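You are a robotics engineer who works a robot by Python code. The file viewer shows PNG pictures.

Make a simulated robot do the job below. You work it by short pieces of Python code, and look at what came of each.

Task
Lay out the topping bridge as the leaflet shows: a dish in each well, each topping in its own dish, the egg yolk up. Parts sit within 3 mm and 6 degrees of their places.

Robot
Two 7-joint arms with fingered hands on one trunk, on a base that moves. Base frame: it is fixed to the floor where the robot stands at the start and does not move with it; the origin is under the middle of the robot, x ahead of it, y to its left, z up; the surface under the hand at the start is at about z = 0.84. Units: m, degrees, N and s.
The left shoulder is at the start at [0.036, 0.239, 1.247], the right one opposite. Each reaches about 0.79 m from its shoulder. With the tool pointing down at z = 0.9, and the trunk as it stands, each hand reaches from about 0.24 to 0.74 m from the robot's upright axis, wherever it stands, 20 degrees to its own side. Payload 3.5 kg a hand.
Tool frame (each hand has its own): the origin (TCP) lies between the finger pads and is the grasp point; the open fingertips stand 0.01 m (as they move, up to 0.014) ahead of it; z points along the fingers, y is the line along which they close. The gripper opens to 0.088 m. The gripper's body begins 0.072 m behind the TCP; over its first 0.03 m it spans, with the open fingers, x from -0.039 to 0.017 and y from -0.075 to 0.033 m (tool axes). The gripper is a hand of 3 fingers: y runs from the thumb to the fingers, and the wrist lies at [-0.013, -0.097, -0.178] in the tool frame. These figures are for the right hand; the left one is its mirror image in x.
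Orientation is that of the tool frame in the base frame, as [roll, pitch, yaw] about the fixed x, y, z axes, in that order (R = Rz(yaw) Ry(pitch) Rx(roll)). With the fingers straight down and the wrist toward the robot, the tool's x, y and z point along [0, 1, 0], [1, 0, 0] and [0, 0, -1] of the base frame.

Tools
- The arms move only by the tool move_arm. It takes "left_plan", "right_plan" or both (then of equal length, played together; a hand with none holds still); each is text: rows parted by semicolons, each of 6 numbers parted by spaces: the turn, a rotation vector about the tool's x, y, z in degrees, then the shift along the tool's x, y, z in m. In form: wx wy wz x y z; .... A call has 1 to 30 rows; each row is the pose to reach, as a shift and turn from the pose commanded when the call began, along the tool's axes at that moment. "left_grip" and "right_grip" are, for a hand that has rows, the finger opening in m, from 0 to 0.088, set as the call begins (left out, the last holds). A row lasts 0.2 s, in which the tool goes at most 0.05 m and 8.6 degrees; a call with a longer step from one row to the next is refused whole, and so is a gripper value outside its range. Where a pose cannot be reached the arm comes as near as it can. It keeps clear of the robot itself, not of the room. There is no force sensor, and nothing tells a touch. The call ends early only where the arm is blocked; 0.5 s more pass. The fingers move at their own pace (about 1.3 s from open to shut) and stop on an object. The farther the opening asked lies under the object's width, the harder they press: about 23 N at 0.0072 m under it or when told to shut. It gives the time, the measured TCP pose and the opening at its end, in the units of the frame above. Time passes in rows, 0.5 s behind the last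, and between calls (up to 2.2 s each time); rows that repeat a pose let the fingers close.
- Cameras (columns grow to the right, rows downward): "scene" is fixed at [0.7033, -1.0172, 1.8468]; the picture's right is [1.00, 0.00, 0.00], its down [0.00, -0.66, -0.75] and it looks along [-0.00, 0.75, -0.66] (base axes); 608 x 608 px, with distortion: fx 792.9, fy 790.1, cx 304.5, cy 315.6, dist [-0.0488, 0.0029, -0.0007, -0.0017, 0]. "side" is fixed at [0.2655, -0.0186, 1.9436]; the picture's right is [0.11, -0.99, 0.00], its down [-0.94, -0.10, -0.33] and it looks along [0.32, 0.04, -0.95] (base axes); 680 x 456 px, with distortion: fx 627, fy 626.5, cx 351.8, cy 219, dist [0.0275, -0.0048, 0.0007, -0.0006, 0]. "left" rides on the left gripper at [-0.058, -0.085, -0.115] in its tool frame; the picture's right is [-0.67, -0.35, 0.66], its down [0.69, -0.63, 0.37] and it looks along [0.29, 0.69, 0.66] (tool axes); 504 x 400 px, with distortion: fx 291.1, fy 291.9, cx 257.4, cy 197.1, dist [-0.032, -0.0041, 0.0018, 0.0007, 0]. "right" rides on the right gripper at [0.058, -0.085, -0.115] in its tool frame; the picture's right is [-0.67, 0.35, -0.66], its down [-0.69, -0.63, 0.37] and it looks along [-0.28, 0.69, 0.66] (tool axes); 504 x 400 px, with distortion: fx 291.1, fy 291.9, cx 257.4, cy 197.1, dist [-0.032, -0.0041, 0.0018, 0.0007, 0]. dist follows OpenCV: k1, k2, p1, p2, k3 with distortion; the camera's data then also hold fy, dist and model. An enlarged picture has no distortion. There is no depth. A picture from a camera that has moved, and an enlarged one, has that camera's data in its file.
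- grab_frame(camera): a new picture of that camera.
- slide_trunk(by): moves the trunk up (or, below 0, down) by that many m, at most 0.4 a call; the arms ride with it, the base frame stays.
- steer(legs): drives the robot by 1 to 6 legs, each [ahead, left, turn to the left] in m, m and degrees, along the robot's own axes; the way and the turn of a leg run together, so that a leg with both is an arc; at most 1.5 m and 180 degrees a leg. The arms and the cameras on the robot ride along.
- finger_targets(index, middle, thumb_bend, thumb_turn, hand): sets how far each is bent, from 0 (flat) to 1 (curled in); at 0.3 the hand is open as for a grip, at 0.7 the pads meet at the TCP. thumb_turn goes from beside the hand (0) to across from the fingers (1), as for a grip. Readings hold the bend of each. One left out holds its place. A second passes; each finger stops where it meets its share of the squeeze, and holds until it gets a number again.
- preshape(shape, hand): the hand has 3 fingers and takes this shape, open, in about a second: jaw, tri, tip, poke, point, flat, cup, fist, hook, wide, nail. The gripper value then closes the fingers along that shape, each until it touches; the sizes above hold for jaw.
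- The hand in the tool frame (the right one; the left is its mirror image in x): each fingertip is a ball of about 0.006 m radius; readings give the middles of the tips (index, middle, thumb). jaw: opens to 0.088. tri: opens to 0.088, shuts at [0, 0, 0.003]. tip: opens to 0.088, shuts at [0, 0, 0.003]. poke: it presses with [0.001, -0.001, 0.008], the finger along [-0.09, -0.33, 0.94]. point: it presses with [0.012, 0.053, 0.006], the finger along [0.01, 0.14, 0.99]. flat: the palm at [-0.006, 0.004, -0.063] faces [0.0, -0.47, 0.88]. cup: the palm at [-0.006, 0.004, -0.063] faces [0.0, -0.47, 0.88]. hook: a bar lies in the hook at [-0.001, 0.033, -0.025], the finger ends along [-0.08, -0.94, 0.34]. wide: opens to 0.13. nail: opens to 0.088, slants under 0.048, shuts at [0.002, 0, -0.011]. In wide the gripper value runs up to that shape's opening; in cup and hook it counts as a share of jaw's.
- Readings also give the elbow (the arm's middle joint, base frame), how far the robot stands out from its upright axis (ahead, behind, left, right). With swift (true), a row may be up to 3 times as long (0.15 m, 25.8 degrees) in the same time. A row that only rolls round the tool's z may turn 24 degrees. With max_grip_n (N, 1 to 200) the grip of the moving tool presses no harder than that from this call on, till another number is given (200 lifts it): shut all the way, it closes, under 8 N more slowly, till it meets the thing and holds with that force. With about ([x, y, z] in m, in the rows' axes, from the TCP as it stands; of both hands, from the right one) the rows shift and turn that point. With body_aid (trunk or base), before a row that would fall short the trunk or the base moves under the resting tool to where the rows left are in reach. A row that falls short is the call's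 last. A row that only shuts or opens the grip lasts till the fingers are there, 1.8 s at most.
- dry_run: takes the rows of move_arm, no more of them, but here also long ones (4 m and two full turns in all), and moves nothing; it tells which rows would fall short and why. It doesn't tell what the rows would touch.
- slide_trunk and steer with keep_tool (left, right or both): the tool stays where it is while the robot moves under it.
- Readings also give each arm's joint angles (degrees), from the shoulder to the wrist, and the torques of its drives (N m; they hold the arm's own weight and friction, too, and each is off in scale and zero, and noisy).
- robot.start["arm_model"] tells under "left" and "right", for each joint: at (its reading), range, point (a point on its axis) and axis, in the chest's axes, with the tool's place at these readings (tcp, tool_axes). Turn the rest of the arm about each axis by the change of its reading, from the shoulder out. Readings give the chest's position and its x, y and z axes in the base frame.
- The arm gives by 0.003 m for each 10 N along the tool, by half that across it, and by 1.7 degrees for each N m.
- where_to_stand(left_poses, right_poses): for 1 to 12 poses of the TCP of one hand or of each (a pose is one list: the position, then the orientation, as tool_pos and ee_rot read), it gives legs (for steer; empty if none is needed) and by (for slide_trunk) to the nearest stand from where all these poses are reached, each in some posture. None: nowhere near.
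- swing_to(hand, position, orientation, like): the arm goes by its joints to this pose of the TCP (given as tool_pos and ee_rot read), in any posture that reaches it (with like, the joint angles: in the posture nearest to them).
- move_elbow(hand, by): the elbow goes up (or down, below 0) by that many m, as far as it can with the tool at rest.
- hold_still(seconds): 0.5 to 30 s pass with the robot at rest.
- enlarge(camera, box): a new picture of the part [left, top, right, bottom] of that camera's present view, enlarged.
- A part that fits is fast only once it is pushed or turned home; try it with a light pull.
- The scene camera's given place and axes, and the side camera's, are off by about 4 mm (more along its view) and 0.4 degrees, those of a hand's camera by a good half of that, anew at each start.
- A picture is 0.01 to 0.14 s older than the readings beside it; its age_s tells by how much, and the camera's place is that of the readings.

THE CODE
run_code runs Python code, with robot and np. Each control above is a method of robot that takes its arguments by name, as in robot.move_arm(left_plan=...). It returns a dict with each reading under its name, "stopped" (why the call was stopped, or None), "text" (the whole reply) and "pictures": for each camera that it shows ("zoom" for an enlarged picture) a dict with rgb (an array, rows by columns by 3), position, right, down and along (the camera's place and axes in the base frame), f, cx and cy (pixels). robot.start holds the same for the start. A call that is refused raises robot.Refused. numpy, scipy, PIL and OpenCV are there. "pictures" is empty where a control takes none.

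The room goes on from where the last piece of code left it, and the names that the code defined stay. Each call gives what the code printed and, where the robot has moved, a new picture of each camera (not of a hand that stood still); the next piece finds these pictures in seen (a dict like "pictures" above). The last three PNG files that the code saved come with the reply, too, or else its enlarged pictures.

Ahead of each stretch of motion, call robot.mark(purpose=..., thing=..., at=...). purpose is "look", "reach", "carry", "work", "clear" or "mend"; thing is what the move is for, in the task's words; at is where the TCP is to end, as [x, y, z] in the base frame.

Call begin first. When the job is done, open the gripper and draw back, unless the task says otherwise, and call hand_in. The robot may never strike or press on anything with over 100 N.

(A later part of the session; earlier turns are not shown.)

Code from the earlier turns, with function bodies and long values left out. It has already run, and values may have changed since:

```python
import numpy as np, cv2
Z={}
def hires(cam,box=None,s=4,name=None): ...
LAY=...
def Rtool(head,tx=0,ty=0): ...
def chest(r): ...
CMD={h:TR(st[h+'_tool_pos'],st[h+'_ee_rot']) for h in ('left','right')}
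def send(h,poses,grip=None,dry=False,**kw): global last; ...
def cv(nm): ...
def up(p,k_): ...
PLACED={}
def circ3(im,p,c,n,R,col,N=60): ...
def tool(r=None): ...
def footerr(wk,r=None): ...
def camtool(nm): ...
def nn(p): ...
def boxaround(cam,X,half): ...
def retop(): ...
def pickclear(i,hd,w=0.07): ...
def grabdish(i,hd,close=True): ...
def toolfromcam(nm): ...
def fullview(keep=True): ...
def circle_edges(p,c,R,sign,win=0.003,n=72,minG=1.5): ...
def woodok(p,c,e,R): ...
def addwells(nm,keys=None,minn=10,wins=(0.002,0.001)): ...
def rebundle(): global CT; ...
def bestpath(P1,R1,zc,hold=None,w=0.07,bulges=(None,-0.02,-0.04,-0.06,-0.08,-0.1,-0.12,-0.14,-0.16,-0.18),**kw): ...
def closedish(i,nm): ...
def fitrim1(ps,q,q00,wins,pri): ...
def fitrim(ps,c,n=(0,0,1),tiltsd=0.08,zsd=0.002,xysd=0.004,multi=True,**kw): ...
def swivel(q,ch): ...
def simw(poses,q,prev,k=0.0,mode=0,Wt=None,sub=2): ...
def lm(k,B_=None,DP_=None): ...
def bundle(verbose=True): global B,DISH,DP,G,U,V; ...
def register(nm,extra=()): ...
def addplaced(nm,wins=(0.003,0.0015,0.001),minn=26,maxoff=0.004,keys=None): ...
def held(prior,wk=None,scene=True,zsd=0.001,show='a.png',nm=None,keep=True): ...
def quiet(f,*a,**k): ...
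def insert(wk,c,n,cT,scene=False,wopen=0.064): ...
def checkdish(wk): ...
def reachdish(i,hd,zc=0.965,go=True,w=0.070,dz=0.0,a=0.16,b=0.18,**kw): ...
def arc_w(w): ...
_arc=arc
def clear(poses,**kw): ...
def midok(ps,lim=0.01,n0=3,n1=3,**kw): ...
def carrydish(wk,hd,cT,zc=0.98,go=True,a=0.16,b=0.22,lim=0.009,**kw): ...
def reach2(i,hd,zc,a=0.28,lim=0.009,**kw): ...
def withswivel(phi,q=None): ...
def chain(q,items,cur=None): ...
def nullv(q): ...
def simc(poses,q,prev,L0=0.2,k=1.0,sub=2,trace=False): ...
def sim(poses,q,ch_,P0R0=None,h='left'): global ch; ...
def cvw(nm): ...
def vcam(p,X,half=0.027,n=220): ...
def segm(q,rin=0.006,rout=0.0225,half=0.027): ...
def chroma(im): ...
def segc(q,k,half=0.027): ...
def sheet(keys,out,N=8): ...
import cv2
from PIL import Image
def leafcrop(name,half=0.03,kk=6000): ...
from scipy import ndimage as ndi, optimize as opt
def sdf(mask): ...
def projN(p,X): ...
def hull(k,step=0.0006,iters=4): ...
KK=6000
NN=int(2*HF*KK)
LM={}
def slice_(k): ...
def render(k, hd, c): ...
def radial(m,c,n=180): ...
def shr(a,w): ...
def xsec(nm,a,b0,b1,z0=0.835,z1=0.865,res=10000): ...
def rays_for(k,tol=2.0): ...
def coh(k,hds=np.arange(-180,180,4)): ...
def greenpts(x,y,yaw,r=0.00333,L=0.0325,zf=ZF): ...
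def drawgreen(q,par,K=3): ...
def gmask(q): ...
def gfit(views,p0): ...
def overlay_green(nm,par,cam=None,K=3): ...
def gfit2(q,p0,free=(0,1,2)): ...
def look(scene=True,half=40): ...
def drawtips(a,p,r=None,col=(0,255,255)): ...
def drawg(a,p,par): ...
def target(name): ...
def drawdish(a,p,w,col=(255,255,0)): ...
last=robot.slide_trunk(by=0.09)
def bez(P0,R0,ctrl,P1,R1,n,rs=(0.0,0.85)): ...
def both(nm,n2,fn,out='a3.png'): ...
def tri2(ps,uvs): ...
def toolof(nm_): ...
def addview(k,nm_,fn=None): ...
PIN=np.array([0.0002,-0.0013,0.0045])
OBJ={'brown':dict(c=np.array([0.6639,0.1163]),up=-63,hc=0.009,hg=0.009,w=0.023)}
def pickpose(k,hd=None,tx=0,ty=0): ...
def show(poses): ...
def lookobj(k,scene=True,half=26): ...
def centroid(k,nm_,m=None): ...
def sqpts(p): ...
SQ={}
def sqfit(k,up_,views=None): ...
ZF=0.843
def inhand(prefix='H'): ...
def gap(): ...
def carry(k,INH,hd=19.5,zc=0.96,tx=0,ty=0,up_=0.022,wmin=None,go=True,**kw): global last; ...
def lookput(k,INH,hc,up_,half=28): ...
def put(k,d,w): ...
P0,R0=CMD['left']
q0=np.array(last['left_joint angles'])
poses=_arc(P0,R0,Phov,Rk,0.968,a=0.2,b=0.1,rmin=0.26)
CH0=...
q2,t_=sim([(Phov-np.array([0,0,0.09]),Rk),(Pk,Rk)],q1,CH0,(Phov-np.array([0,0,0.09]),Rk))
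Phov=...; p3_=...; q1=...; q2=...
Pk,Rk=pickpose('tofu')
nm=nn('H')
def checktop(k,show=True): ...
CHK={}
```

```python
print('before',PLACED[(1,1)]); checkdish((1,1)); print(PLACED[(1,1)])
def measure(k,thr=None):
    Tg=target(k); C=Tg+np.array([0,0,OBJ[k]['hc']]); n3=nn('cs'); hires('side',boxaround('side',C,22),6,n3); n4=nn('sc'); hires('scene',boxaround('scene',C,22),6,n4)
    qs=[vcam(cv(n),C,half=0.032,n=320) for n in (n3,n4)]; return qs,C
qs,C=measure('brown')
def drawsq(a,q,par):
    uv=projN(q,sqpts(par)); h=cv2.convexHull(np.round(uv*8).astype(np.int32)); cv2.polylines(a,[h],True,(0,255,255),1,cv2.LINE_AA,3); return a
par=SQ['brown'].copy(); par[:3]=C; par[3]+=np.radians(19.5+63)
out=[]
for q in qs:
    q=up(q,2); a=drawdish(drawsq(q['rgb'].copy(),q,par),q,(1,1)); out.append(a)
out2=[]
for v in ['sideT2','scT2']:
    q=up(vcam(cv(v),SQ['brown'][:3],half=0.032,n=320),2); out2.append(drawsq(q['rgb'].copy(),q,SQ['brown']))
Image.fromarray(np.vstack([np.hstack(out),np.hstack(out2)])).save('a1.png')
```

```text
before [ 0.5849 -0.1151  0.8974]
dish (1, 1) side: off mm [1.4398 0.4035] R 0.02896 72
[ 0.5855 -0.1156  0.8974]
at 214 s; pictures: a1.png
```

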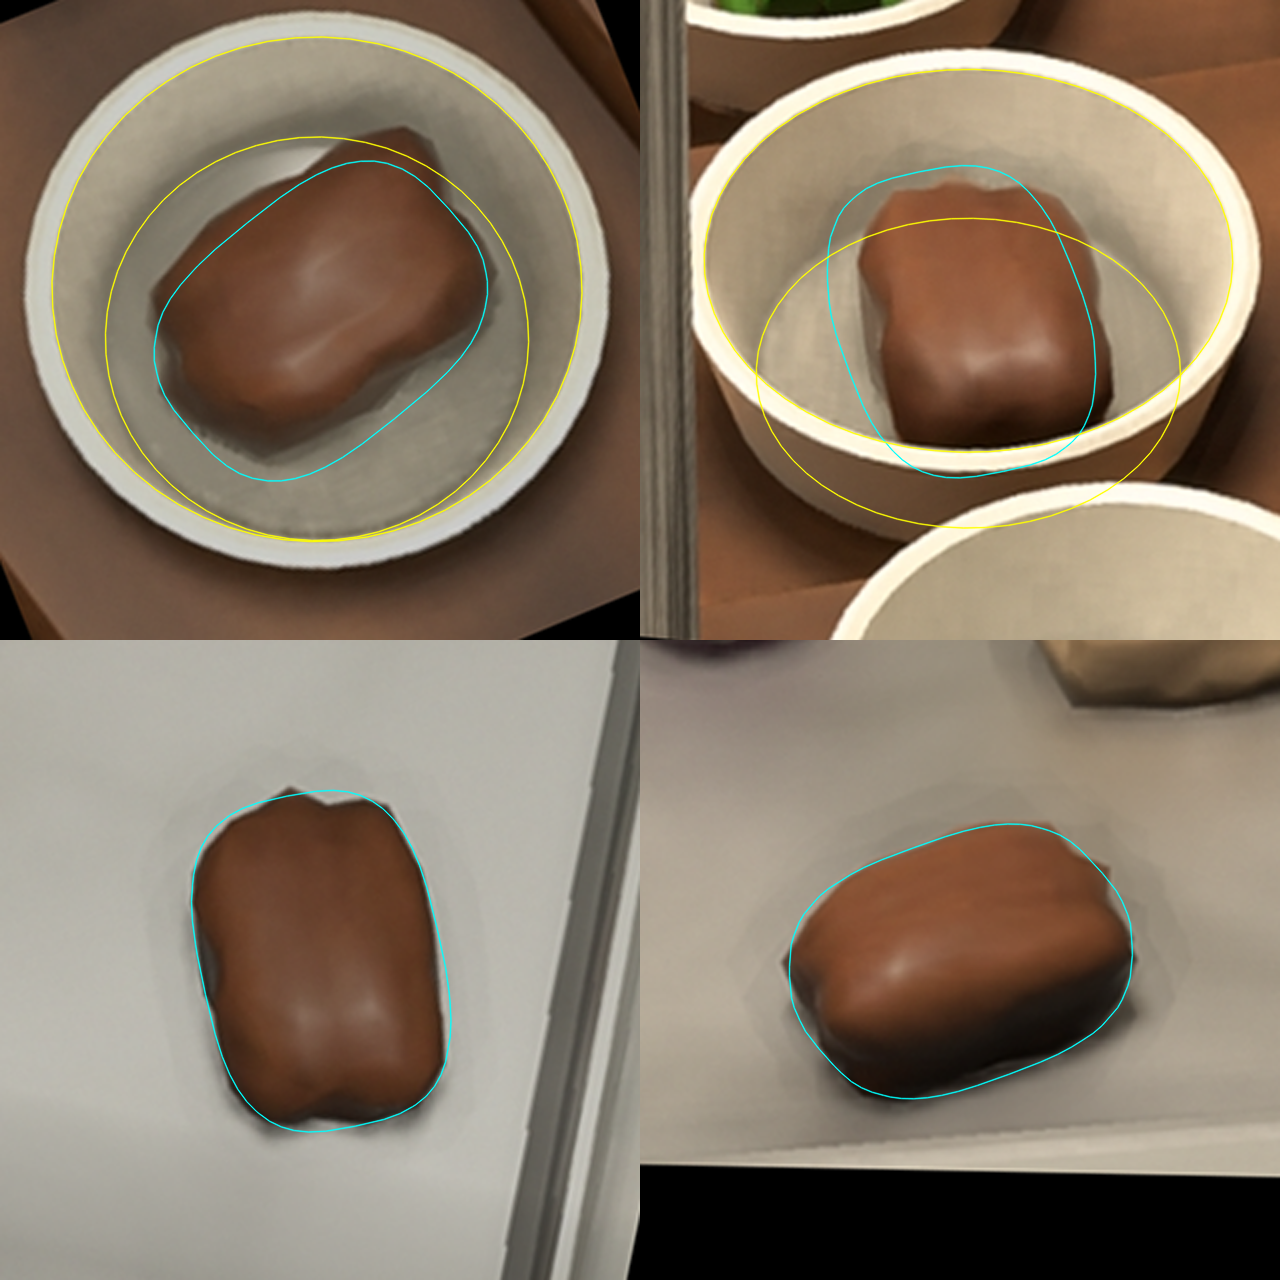

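```python
def rect(k,nm_,up_,hc,c=None,zf=None):
    p=cv(nm_); c=OBJ[k]['c'] if c is None else c; C=np.r_[c[:2],(zf or ZF)+hc]; yy,xx=np.mgrid[:NN,:NN]; rr=(xx-LM[k]['c'][0])/KK; uu=-(yy-LM[k]['c'][1])/KK; aa=np.radians(up_)
    X=C+uu[...,None]*np.array([np.cos(aa),np.sin(aa),0])+rr[...,None]*np.array([np.sin(aa),-np.cos(aa),0])
    uv=projN(p,X.reshape(-1,3)).reshape(NN,NN,2).astype(np.float32); im=cv2.remap(p['rgb'],uv[...,0],uv[...,1],cv2.INTER_CUBIC)
    return im
def cmp(k,views,ups,hc,c=None,out='a1.png',line=True):
    rows=[]; cs,_=cv2.findContours(LM[k]['m'],cv2.RETR_EXTERNAL,cv2.CHAIN_APPROX_NONE)
    for u_ in ups:
        row=[np.clip(leafcrop(k)*1.5,0,255).astype(np.uint8)]
        for v in views:
            im=rect(k,v,u_,hc,c)
            if line: cv2.drawContours(im,cs,-1,(0,255,255),1)
            cv2.putText(im,f'{v} {u_}',(5,20),0,0.6,(255,255,255),1); row.append(im)
        rows.append(np.hstack(row))
    Image.fromarray(np.vstack(rows)).save(out)
cmp('tofu',['sideT2','H109','L2','G12'],[104,-76],0.0075)
```

```text
at 214 s; pictures: a1.png
```

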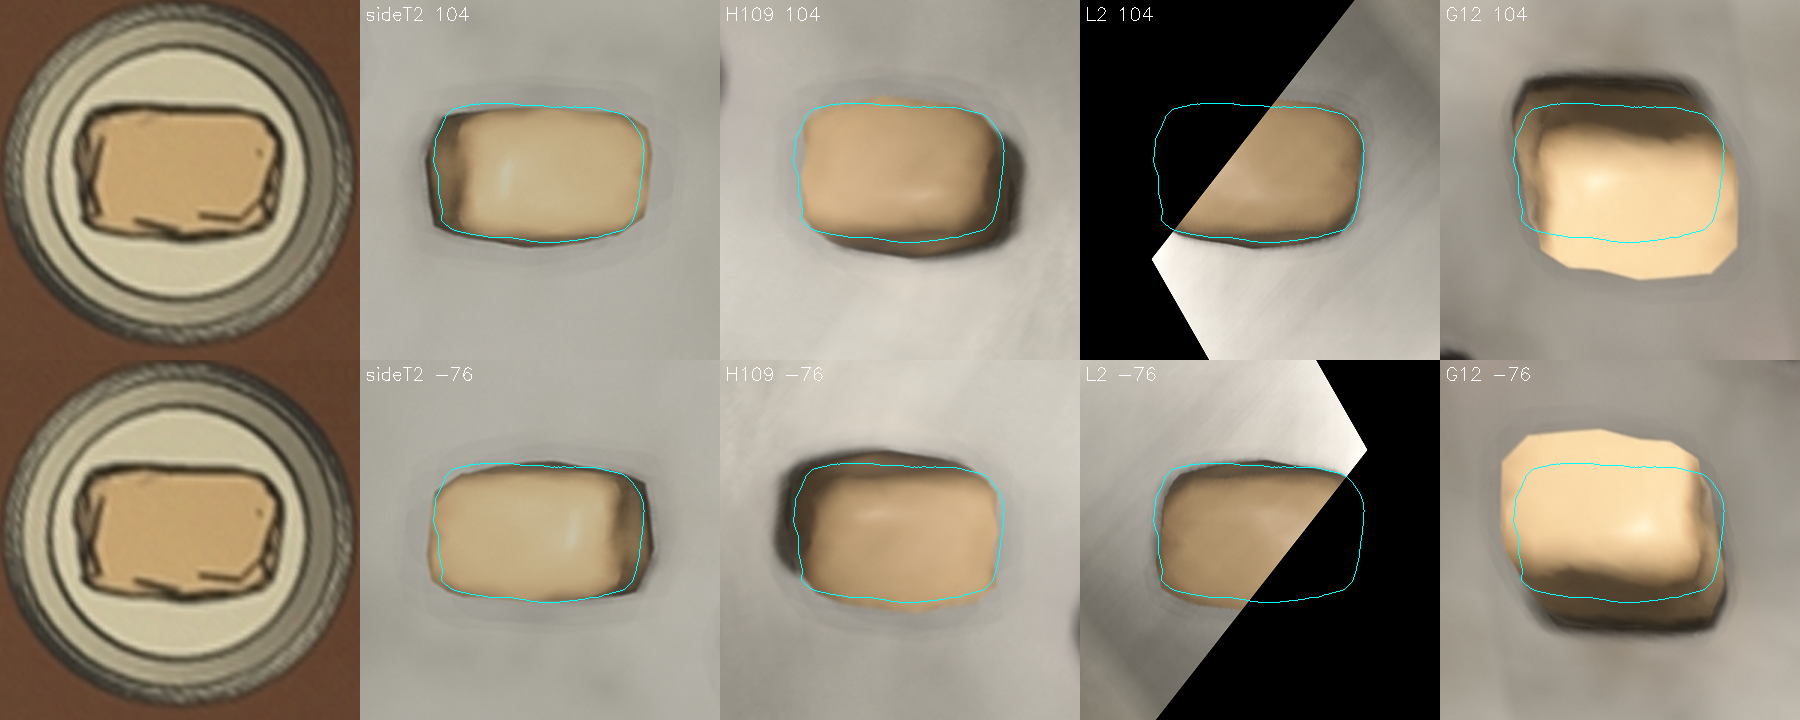

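```python
old=last; last=robot.slide_trunk(by=-0.09); 
d=np.array(last['left_tool_pos'])-np.array(old['left_tool_pos']); print(d,last['stopped'],last['left_tool_pos'],last['left_ee_rot'],last['left_joint angles'],last['left_elbow'],last['chest position'],last['right_tool_pos'])
CMD['left']=(CMD['left'][0]-np.array([0,0,0.09]),CMD['left'][1])
nm,n2=lookobj('tofu'); Pt,Rt=tool(); print('pinch',Pt+Rt@PIN,CMD['left'][0])
```

```text
[ 0.0003 -0.0011 -0.09  ] None [0.6864, 0.1755, 0.8783] [-179.9, -0.2, -166.1] [43.7, 11.0, 95.7, 93.0, -41.1, -108.5, 105.2] [0.4395, -0.0484, 1.0265] [0.0599, 0.0275, 1.2445] [0.0664, -0.426, 1.1225]
H114 sc115
pinch [0.6865 0.1742 0.8738] [0.6866 0.1763 0.8775]
at 216 s; pictures: scene, right, left, side, a1.png
```

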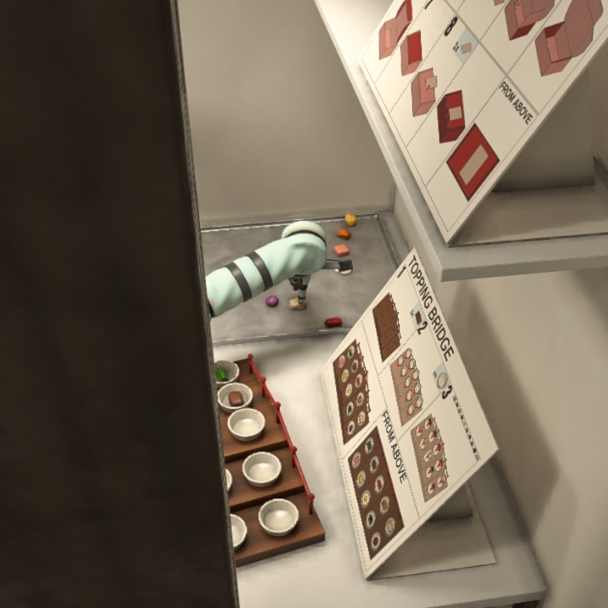

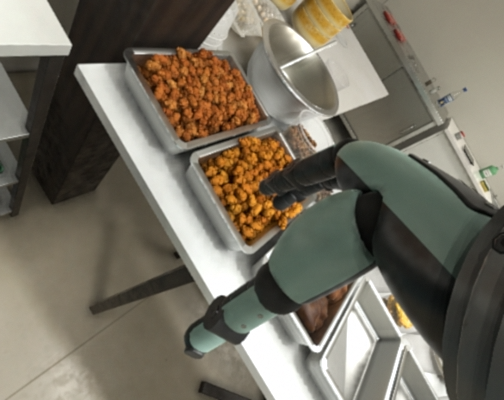

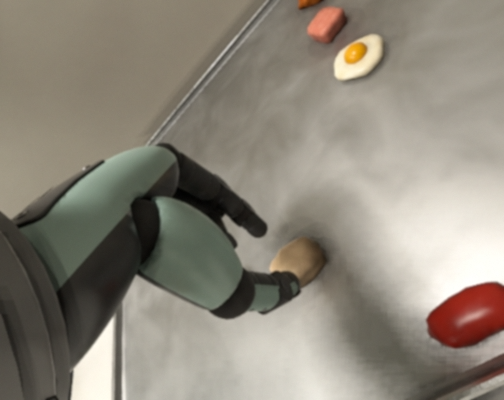

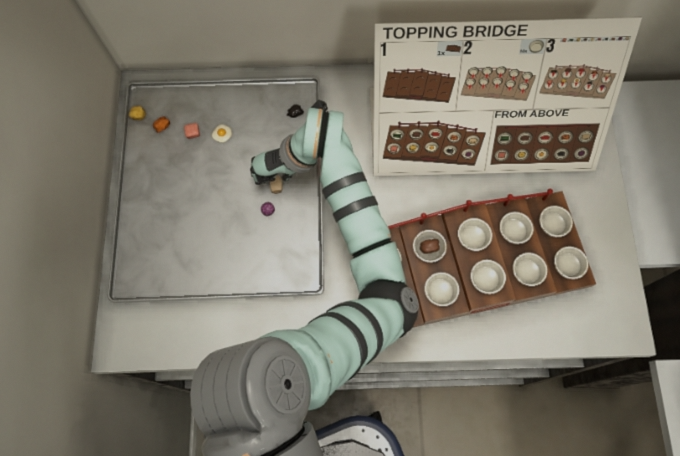

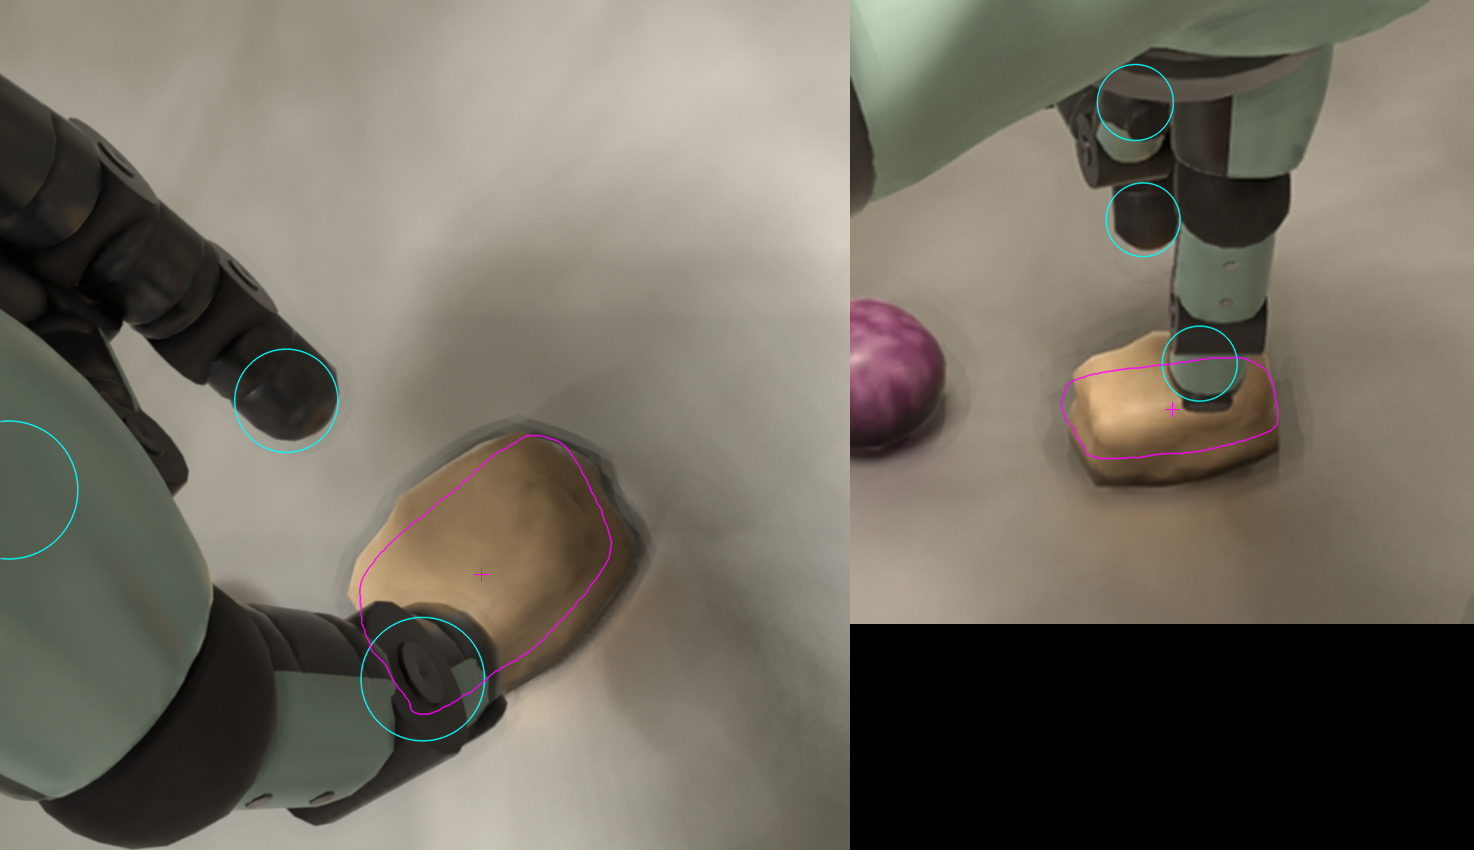

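```python
def down_close(k,d,w=None,f=2):
    P0,R0=CMD['left']; d=np.array(d)
    send('left',[(P0+np.r_[d[:2]*min(1,s*1.6),d[2]*s],R0) for s in (0.3,0.7,0.93,1.0)],grip=w)
    n_a=inhand(); send('left',[CMD['left']],grip=0.0,max_grip_n=f); print('gap',gap()); n_b=inhand()
    Image.fromarray(np.hstack([Z[n_a]['rgb'],Z[n_b]['rgb']])).save('a2.png'); print(n_a,n_b); return n_a,n_b
n_a,n_b=down_close('tofu',[-0.0002,0.0006,-0.0208],0.030)
nm,n2=lookobj('tofu')
Pt,Rt=tool(); INH=Rt.T@(np.r_[OBJ['tofu']['c'],ZF]-Pt); print(INH)
pre,poses=carry('tofu',INH,zc=0.985,go=False,rmin=0.36)
```

```text
t 217.3 stopped None pos [0.6855 0.1762 0.8578] rot [-180.0, -0.2, -166.2] w 0.0308
  q [42.2, 10.4, 96.4, 90.1, -40.9, -106.2, 107.0] elbow a0.423 b-0.105 z1.021 chest [0.0597, 0.0279, 1.2446]
  err mm [-0.8796 -0.7098  1.1   ] deg [-0.048   0.1941 -0.2   ] tips [[-0.0006, 0.0206, 0.0034], [0.0066, -0.0042, -0.0396], [-0.0003, -0.0219, 0.0025]]
t 218.4 stopped None pos [0.6855 0.1762 0.8577] rot [-180.0, -0.2, -166.2] w 0.0232
  q [42.2, 10.4, 96.4, 90.1, -40.9, -106.2, 107.0] elbow a0.423 b-0.105 z1.021 chest [0.0597, 0.0278, 1.2446]
  err mm [-0.8796 -0.7098  1.    ] deg [-0.048   0.1941 -0.2   ] tips [[-0.0008, 0.0148, 0.003], [0.0077, -0.0037, -0.0407], [-0.0003, -0.0173, 0.0015]]
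gap 0.0201
H116 H117
H118 sc119
[-0.0009 -0.0015  0.0147]
21 [('table', 0.0077, 0.0), ('rail', 0.0115, 22.0), ('W41', 0.0116, 22.0), ('post', 0.012, 22.0), ('purple', 0.0131, 0.0), ('bridge', 0.0283, 22.0), ('W40', 0.0297, 22.0)]
q 52 3 27 50 -15 -103 103 | E a0.38 b-0.18 z1.07 | zmin 1.021 bmax -0.103 err 0.0000 margin 19(j2) rows 23
at 218 s; pictures: scene, left, side, a2.png, a1.png
```

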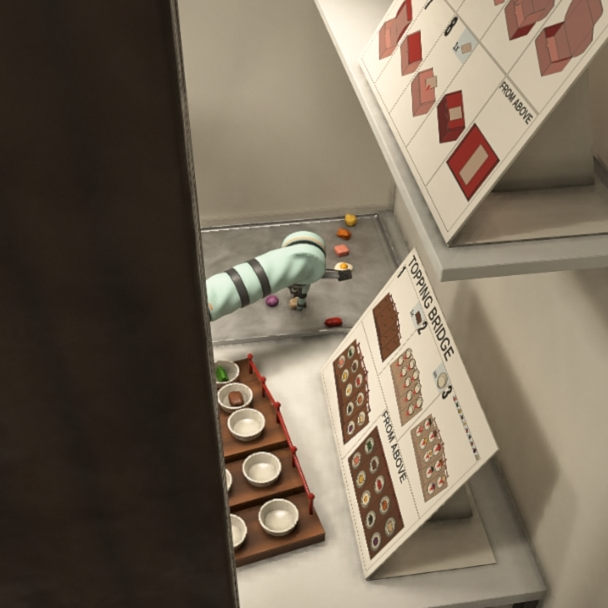

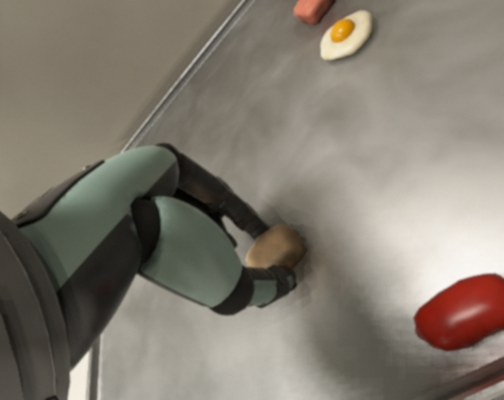

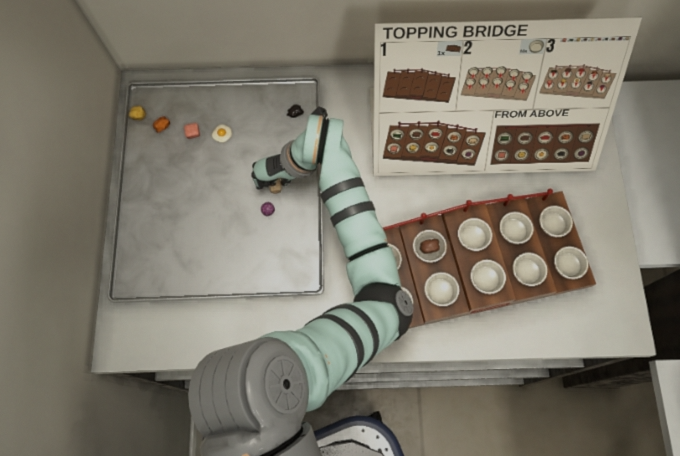

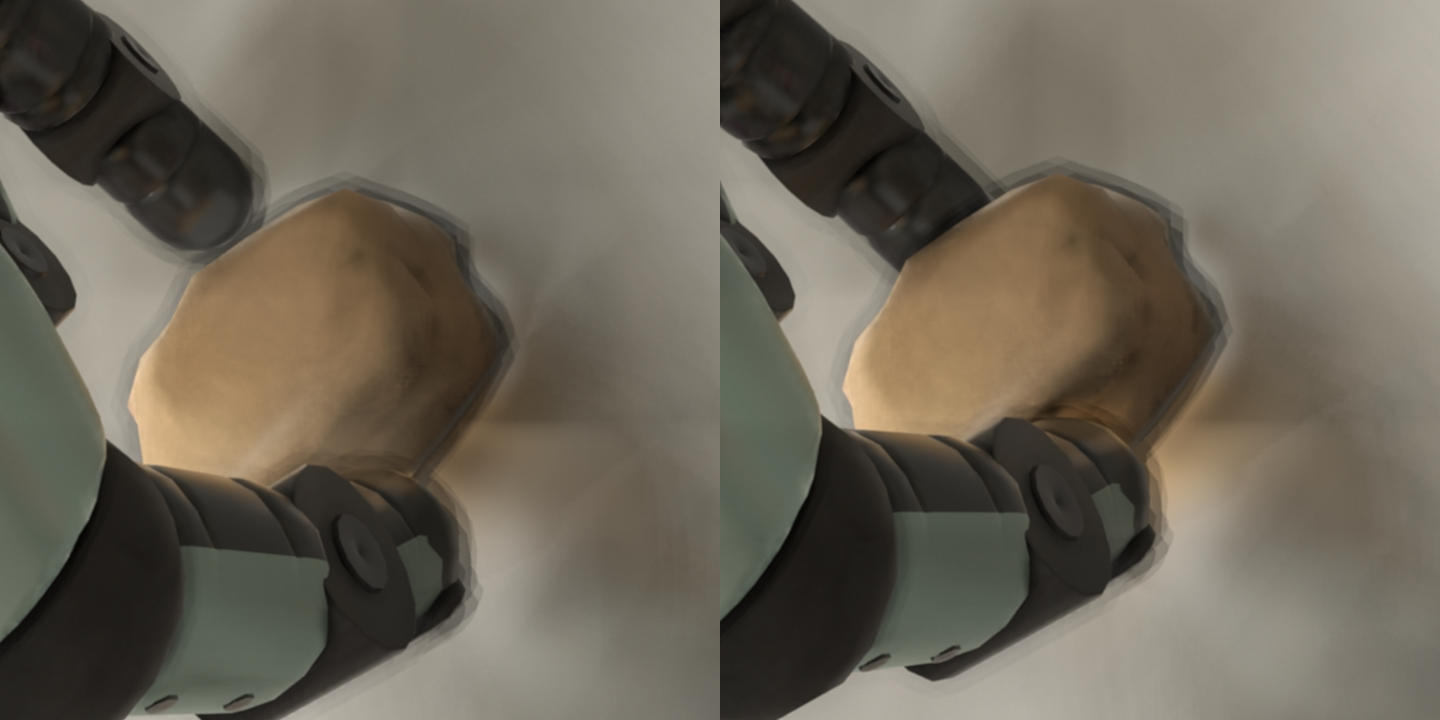

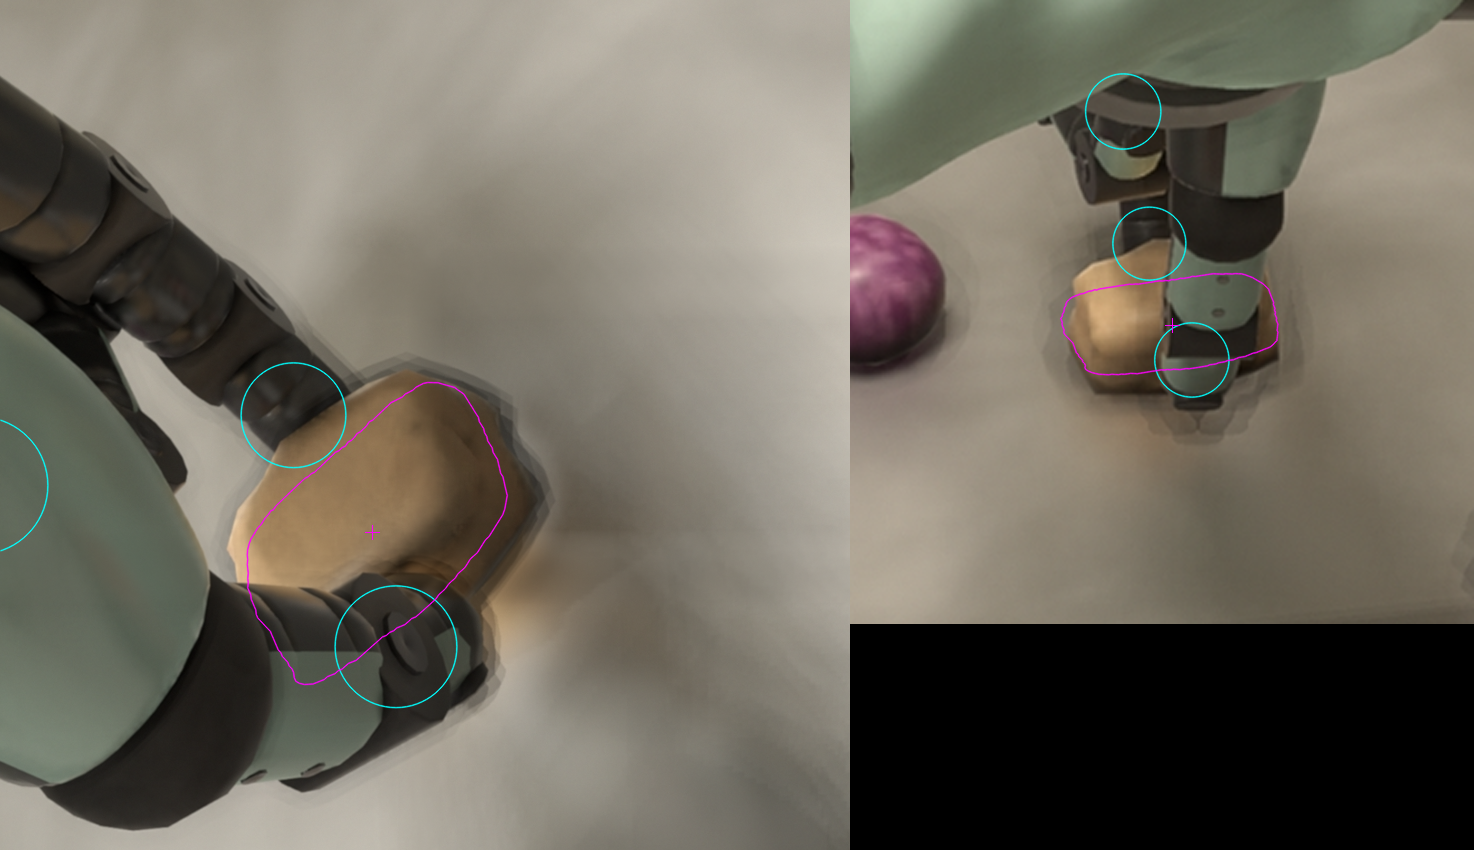

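```python
INH=np.array([-0.0003,-0.0012,0.0147])
carry('tofu',INH,zc=0.985,rmin=0.36,wmin=0.017)
n_c=inhand(); Image.fromarray(np.hstack([Z[n_b]['rgb'],Z[n_c]['rgb']])).save('a2.png')
nm,n2=lookput('tofu',INH,0.0075,19.5)
```

```text
21 [('table', 0.0077, 0.0), ('W41', 0.0116, 22.0), ('rail', 0.0118, 22.0), ('post', 0.0119, 22.0), ('purple', 0.0131, 0.0), ('bridge', 0.0288, 22.0), ('W40', 0.0295, 22.0)]
q 53 3 27 50 -15 -103 104 | E a0.38 b-0.18 z1.07 | zmin 1.021 bmax -0.103 err 0.0000 margin 19(j2) rows 23
t 219.3 stopped None pos [0.6873 0.1756 0.8706] rot [-180.0, -0.2, -166.2] w 0.0189
  q [43.0, 10.7, 96.1, 91.8, -41.2, -107.3, 105.8] elbow a0.427 b-0.109 z1.024 chest [0.0597, 0.0277, 1.2446]
  err mm [ 0.9204 -1.3098  1.9   ] deg [-0.048   0.1941 -0.2   ] tips [[-0.0002, 0.0147, 0.0024], [0.0074, -0.0028, -0.0423], [0.0006, -0.0158, 0.0029]]
gap 0.0201 0.0185
t 224.4 stopped None pos [ 0.6619 -0.3353  0.9012] rot [-180.0, 0.1, 109.3] w 0.019
  q [51.9, 2.4, 27.4, 53.5, -14.9, -104.3, 103.0] elbow a0.372 b-0.177 z1.066 chest [0.0584, 0.0268, 1.2443]
  err mm [-1.6309  0.6385  1.5606] deg [-0.0943 -0.0332 -0.2   ] tips [[-0.0002, 0.0147, 0.0024], [0.0074, -0.0028, -0.0423], [0.0006, -0.0158, 0.0029]]
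gap 0.0185
H121 sc122 bottom-target mm [-1.6  0.6 23.6]
at 224 s; pictures: scene, left, side, a2.png, a1.png
```

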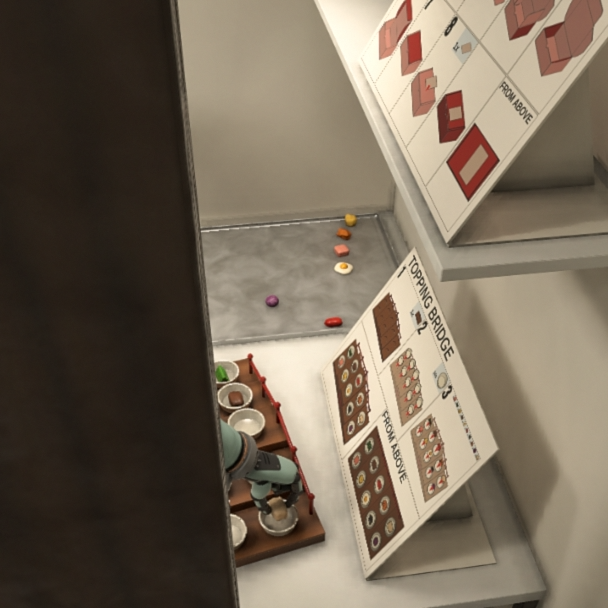

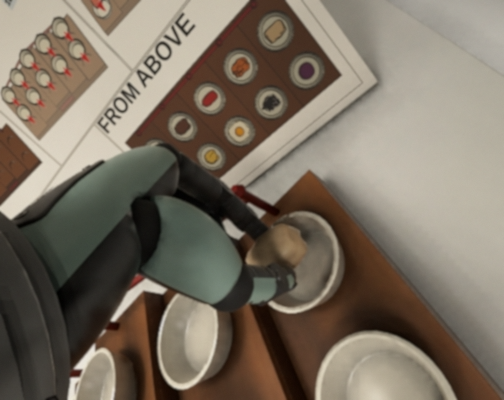

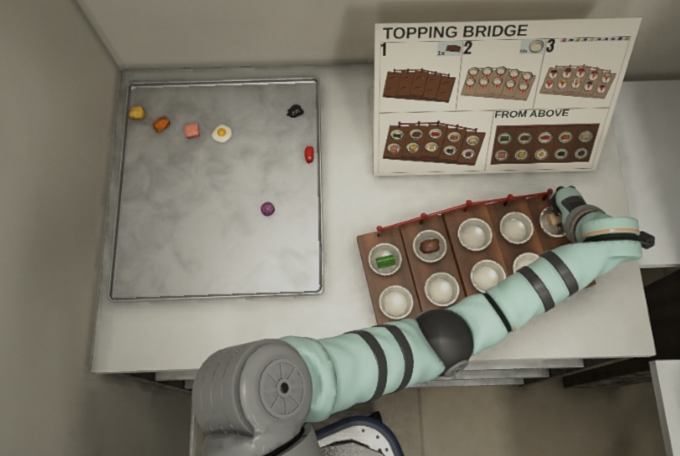

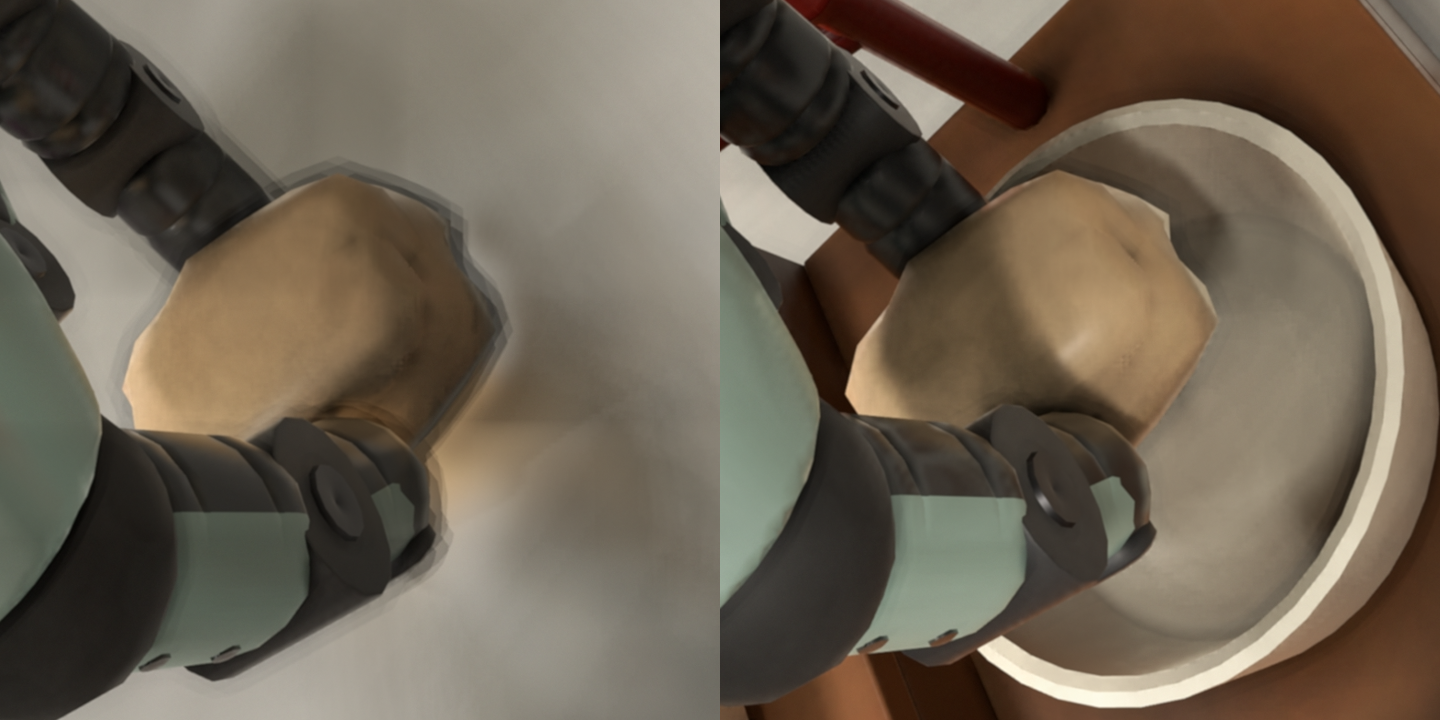

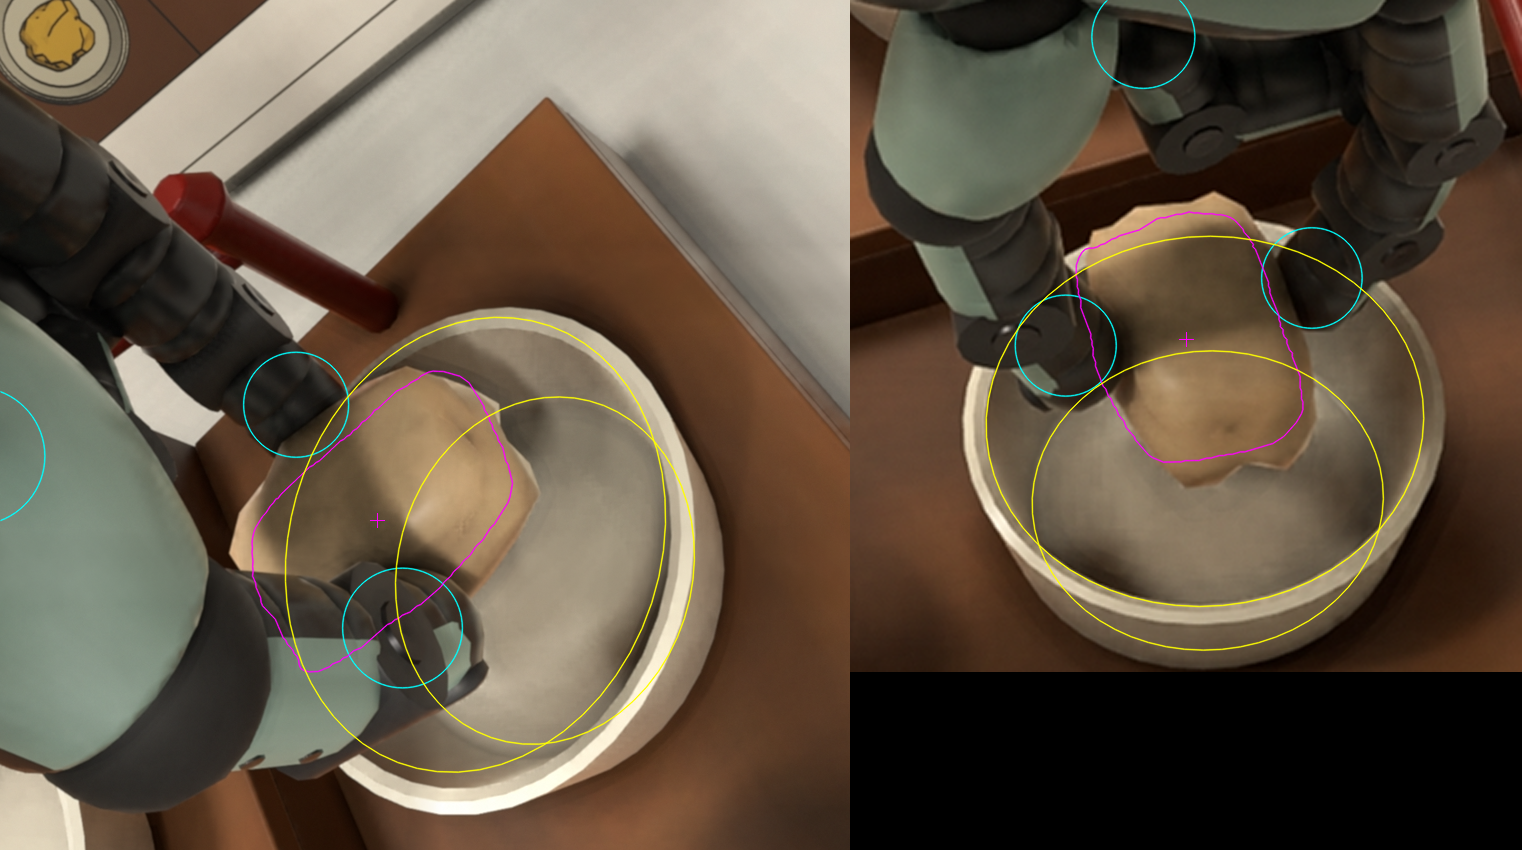

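```python
hires('left',[150,0,340,180],6,'leafD'); Image.fromarray(Z['leafD']['rgb']).save('a2.png')
def rimreg(nm_,wks,draw=None,free=2):
    """camera shift that puts the inner and outer edges of the dish rims on the picture"""
    p=dict(cv(nm_)); g=cv2.GaussianBlur(p['rgb'].astype(np.float32),(0,0),1.0); gl=g.mean(2); t=np.radians(np.arange(0,360,4)); sh=np.zeros(3)
    for it,span in enumerate((0.004,0.002,0.0012)):
        pts=[];X0=[]
        pp=dict(p); pp['position']=np.array(p['position'])+sh
        for w in wks:
            c=np.array(PLACED[w]); rr=np.arange(0.0276-span-0.002,0.0276+span+0.002,0.0001)
            for a_ in t:
                X=c+np.outer(rr,[np.cos(a_),np.sin(a_),0]); uv=projN(pp,X)
                if (uv<2).any() or (uv[:,0]>gl.shape[1]-3).any() or (uv[:,1]>gl.shape[0]-3).any(): continue
                v=ndi.map_coordinates(gl,[uv[:,1],uv[:,0]],order=1); n=26
                dv=np.gradient(v); sc=dv[:-n]-dv[n:]; i=np.argmax(sc)
                if dv[i]>1.0 and -dv[i+n]>1.0 and v[i+n//2]>120 and 0<i<len(sc)-1: pts.append(uv[i+n//2]); X0.append(c)
        pts=np.array(pts);X0=np.array(X0)
        def res(s):
            s3=np.r_[s,0] if free==2 else s
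            d=np.array(p['along'])+((pts[:,0]-p['cx'])/p['f'])[:,None]*np.array(p['right'])+((pts[:,1]-p['cy'])/p['f'])[:,None]*np.array(p['down'])
            O=np.array(p['position'])+s3; X=O+d*((X0[:,2]-O[2])/d[:,2])[:,None]; return np.r_[(np.linalg.norm((X-X0)[:,:2],axis=1)-0.0276)*1000,s3*300]
        r=opt.least_squares(res,sh[:free],loss='cauchy',f_scale=0.3,x_scale=1e-3); sh=np.r_[r.x,0] if free==2 else r.x
    print('rimreg',nm_,len(pts),'shift mm',np.round(sh*1000,2),'mad',round(float(np.median(np.abs(r.fun))),2))
    p['position']=np.array(p['position'])+sh; return p,sh
def objmask(k,a):
    hsv=cv2.cvtColor(a,cv2.COLOR_RGB2HSV).astype(float); return hsv
ph,sh=rimreg(nm,[(4,1)]); ph3,sh3=rimreg(nm,[(4,1),(3,1)],free=3); ps,shs=rimreg(n2,[(4,1)])
Pt,Rt=tool()
def heldpar(k,C,up_,up0): 
    par=SQ[k].copy(); par[:3]=C; par[3]+=np.radians(up_-up0); return par
C=Pt+Rt@INH+np.array([0,0,0.0072])+sh
def two(k,C,ph,ps,up_,up0,out='a1.png'):
    o=[]
    for p in (ph,ps):
        q=up(vcam(p,C,half=0.032,n=320),2); o.append(drawdish(drawsq(q['rgb'].copy(),q,heldpar(k,C,up_,up0)),q,LAY[k]))
    Image.fromarray(np.hstack(o)).save(out); print('C-target',np.round((C-target(k))*1000,1))
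two('tofu',C,ph,ps,19.5,104)
```

```text
rimreg H121 54 shift mm [1.7  0.18 0.  ] mad 0.08
rimreg H121 56 shift mm [ 1.77  0.28 -0.24] mad 0.02
rimreg sc122 49 shift mm [ 0.08 -0.2   0.  ] mad 0.0
C-target [ 0.1  0.8 30.8]
at 224 s; pictures: a2.png, a1.png
```

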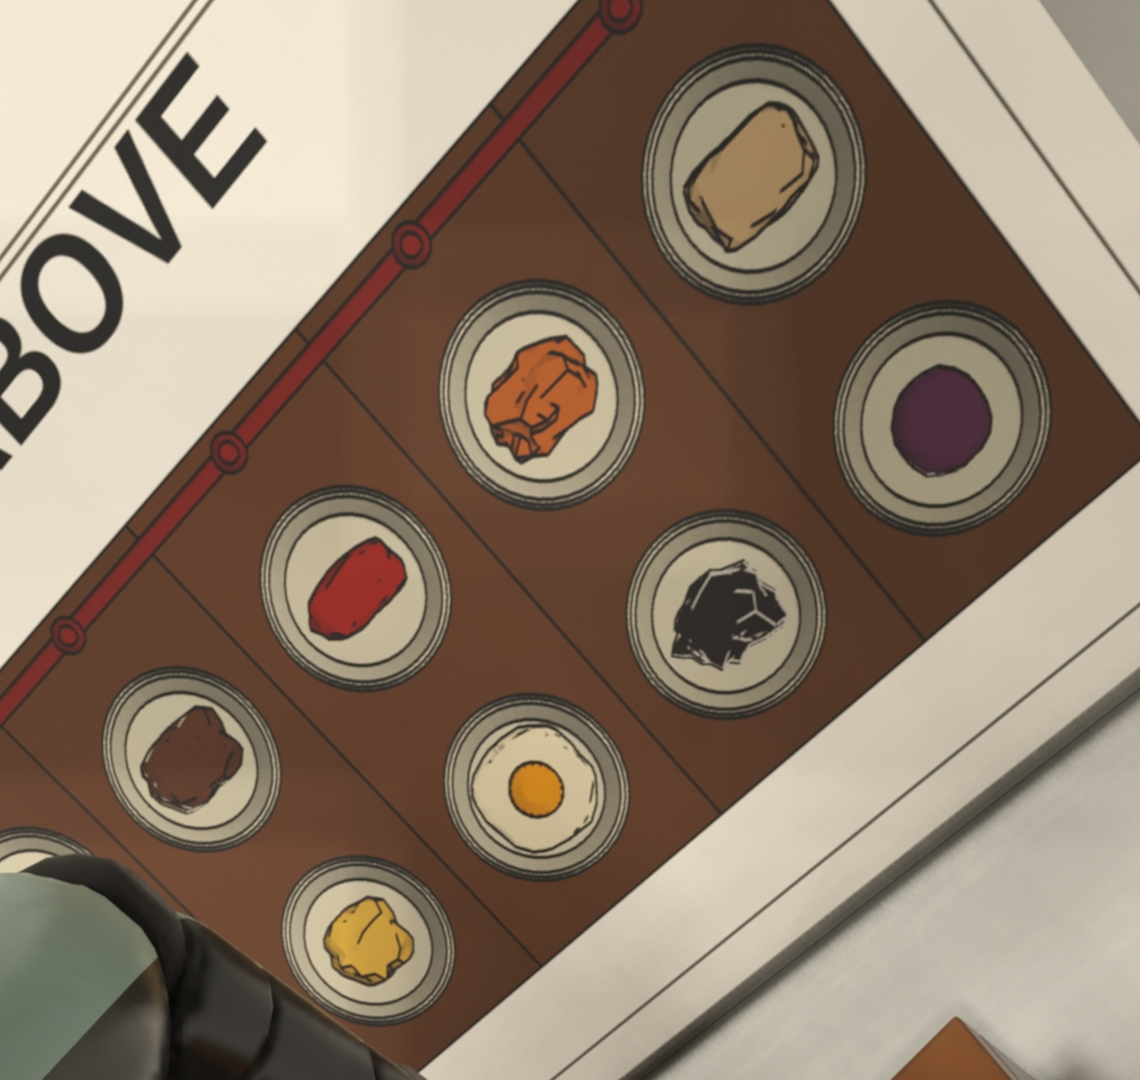

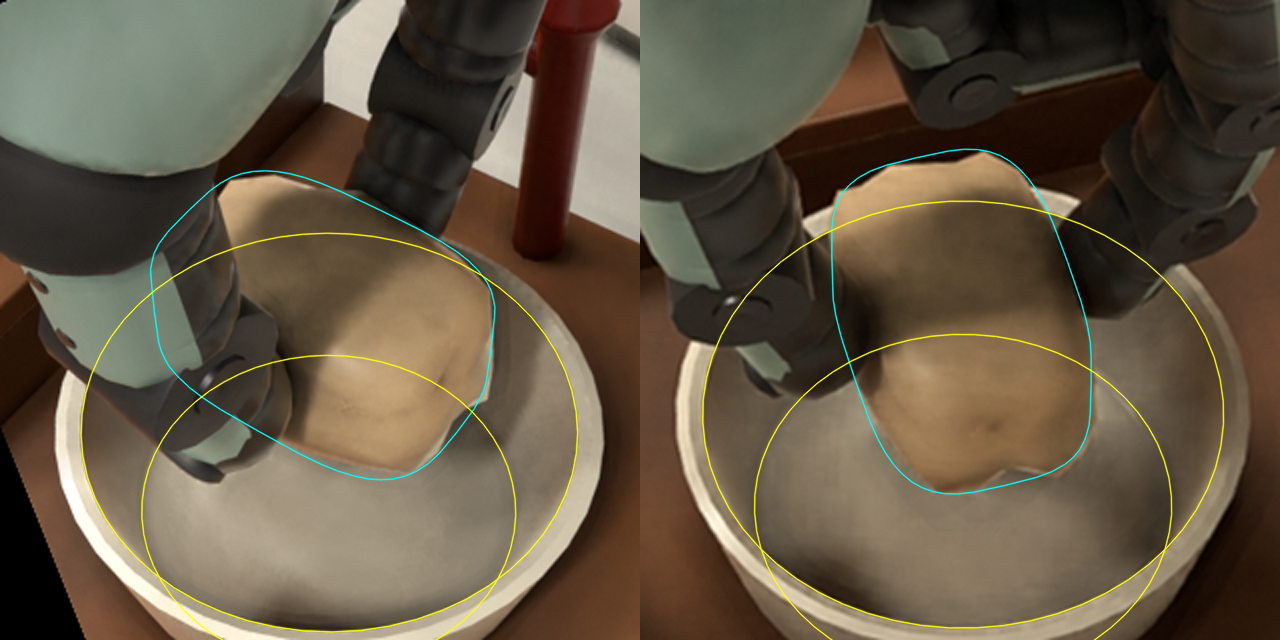

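```python
for n_,w_ in (('H104',(1,1)),('H106',(1,1)),('H91',(0,1)),('H93',(0,1))):
    p_,s_=rimreg(n_,[w_]); print(n_,np.round(toolof(n_)[0]+s_,4))
def lower(k,d):
    P0,R0=CMD['left']; d=np.array(d)
    send('left',[(P0+np.r_[d[:2]*min(1,s*1.6),d[2]*s],R0) for s in (0.35,0.75,0.95,1.0)])
    nm0=nn('H'); hires('left',[205,180,365,340],5,nm0); ph,sh=rimreg(nm0,[LAY[k]]); Pt,Rt=tool()
    C=Pt+Rt@INH+sh; print('bottom-target',np.round((C-target(k))*1000,1)); return nm0,C-target(k)
def release(k,w,nm0):
    robot.mark(purpose='clear',thing=k+' topping',at=[float(x) for x in CMD['left'][0]+np.array([0,0,0.04])])
    send('left',[CMD['left']],grip=w); print('gap',gap())
    nm=nn('H'); hires('left',[205,180,365,340],5,nm)
    Image.fromarray(np.hstack([Z[nm0]['rgb'],Z[nm]['rgb']])).save('a1.png')
    P,R=tool(); n2=nn('sc'); hires('scene',boxaround('scene',P-np.array([0,0,0.008]),25),6,n2); Image.fromarray(up(Z[n2],2)['rgb']).save('a2.png'); print(nm0,nm,n2); return nm,n2
n0,e=lower('tofu',[-0.0007,-0.0007,-0.0183])
if np.hypot(e[0]+0.0002,e[1])<0.0012: nm,n2=release('tofu',0.0248,n0)
```

```text
rimreg H104 53 shift mm [ 1.64 -1.1   0.  ] mad 0.0
H104 [ 0.5873 -0.116   0.9183]
rimreg H106 57 shift mm [ 0.12 -1.    0.  ] mad 0.01
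H106 [ 0.5886 -0.117   0.9032]
rimreg H91 55 shift mm [-0.31 -0.17  0.  ] mad 0.01
H91 [ 0.5553 -0.0463  0.9027]
rimreg H93 61 shift mm [-0.06 -0.37  0.  ] mad 0.02
H93 [ 0.5576 -0.0457  0.8879]
t 225.5 stopped None pos [ 0.6622 -0.3364  0.8829] rot [-180.0, 0.1, 109.3] w 0.019
  q [51.6, 3.0, 26.6, 50.2, -15.6, -101.3, 104.1] elbow a0.375 b-0.174 z1.065 chest [0.0585, 0.0268, 1.2443]
  err mm [-0.6309  0.2385  1.5606] deg [-0.0943 -0.0332 -0.2   ] tips [[-0.0002, 0.0147, 0.0024], [0.0074, -0.0028, -0.0423], [0.0006, -0.0158, 0.0029]]
rimreg H123 55 shift mm [-0.32  0.56  0.  ] mad 0.1
bottom-target [-1.6  0.1  5.3]
at 226 s; pictures: scene, left, side, 1097_zoom.png, 1098_zoom.png, 1099_zoom.png
```

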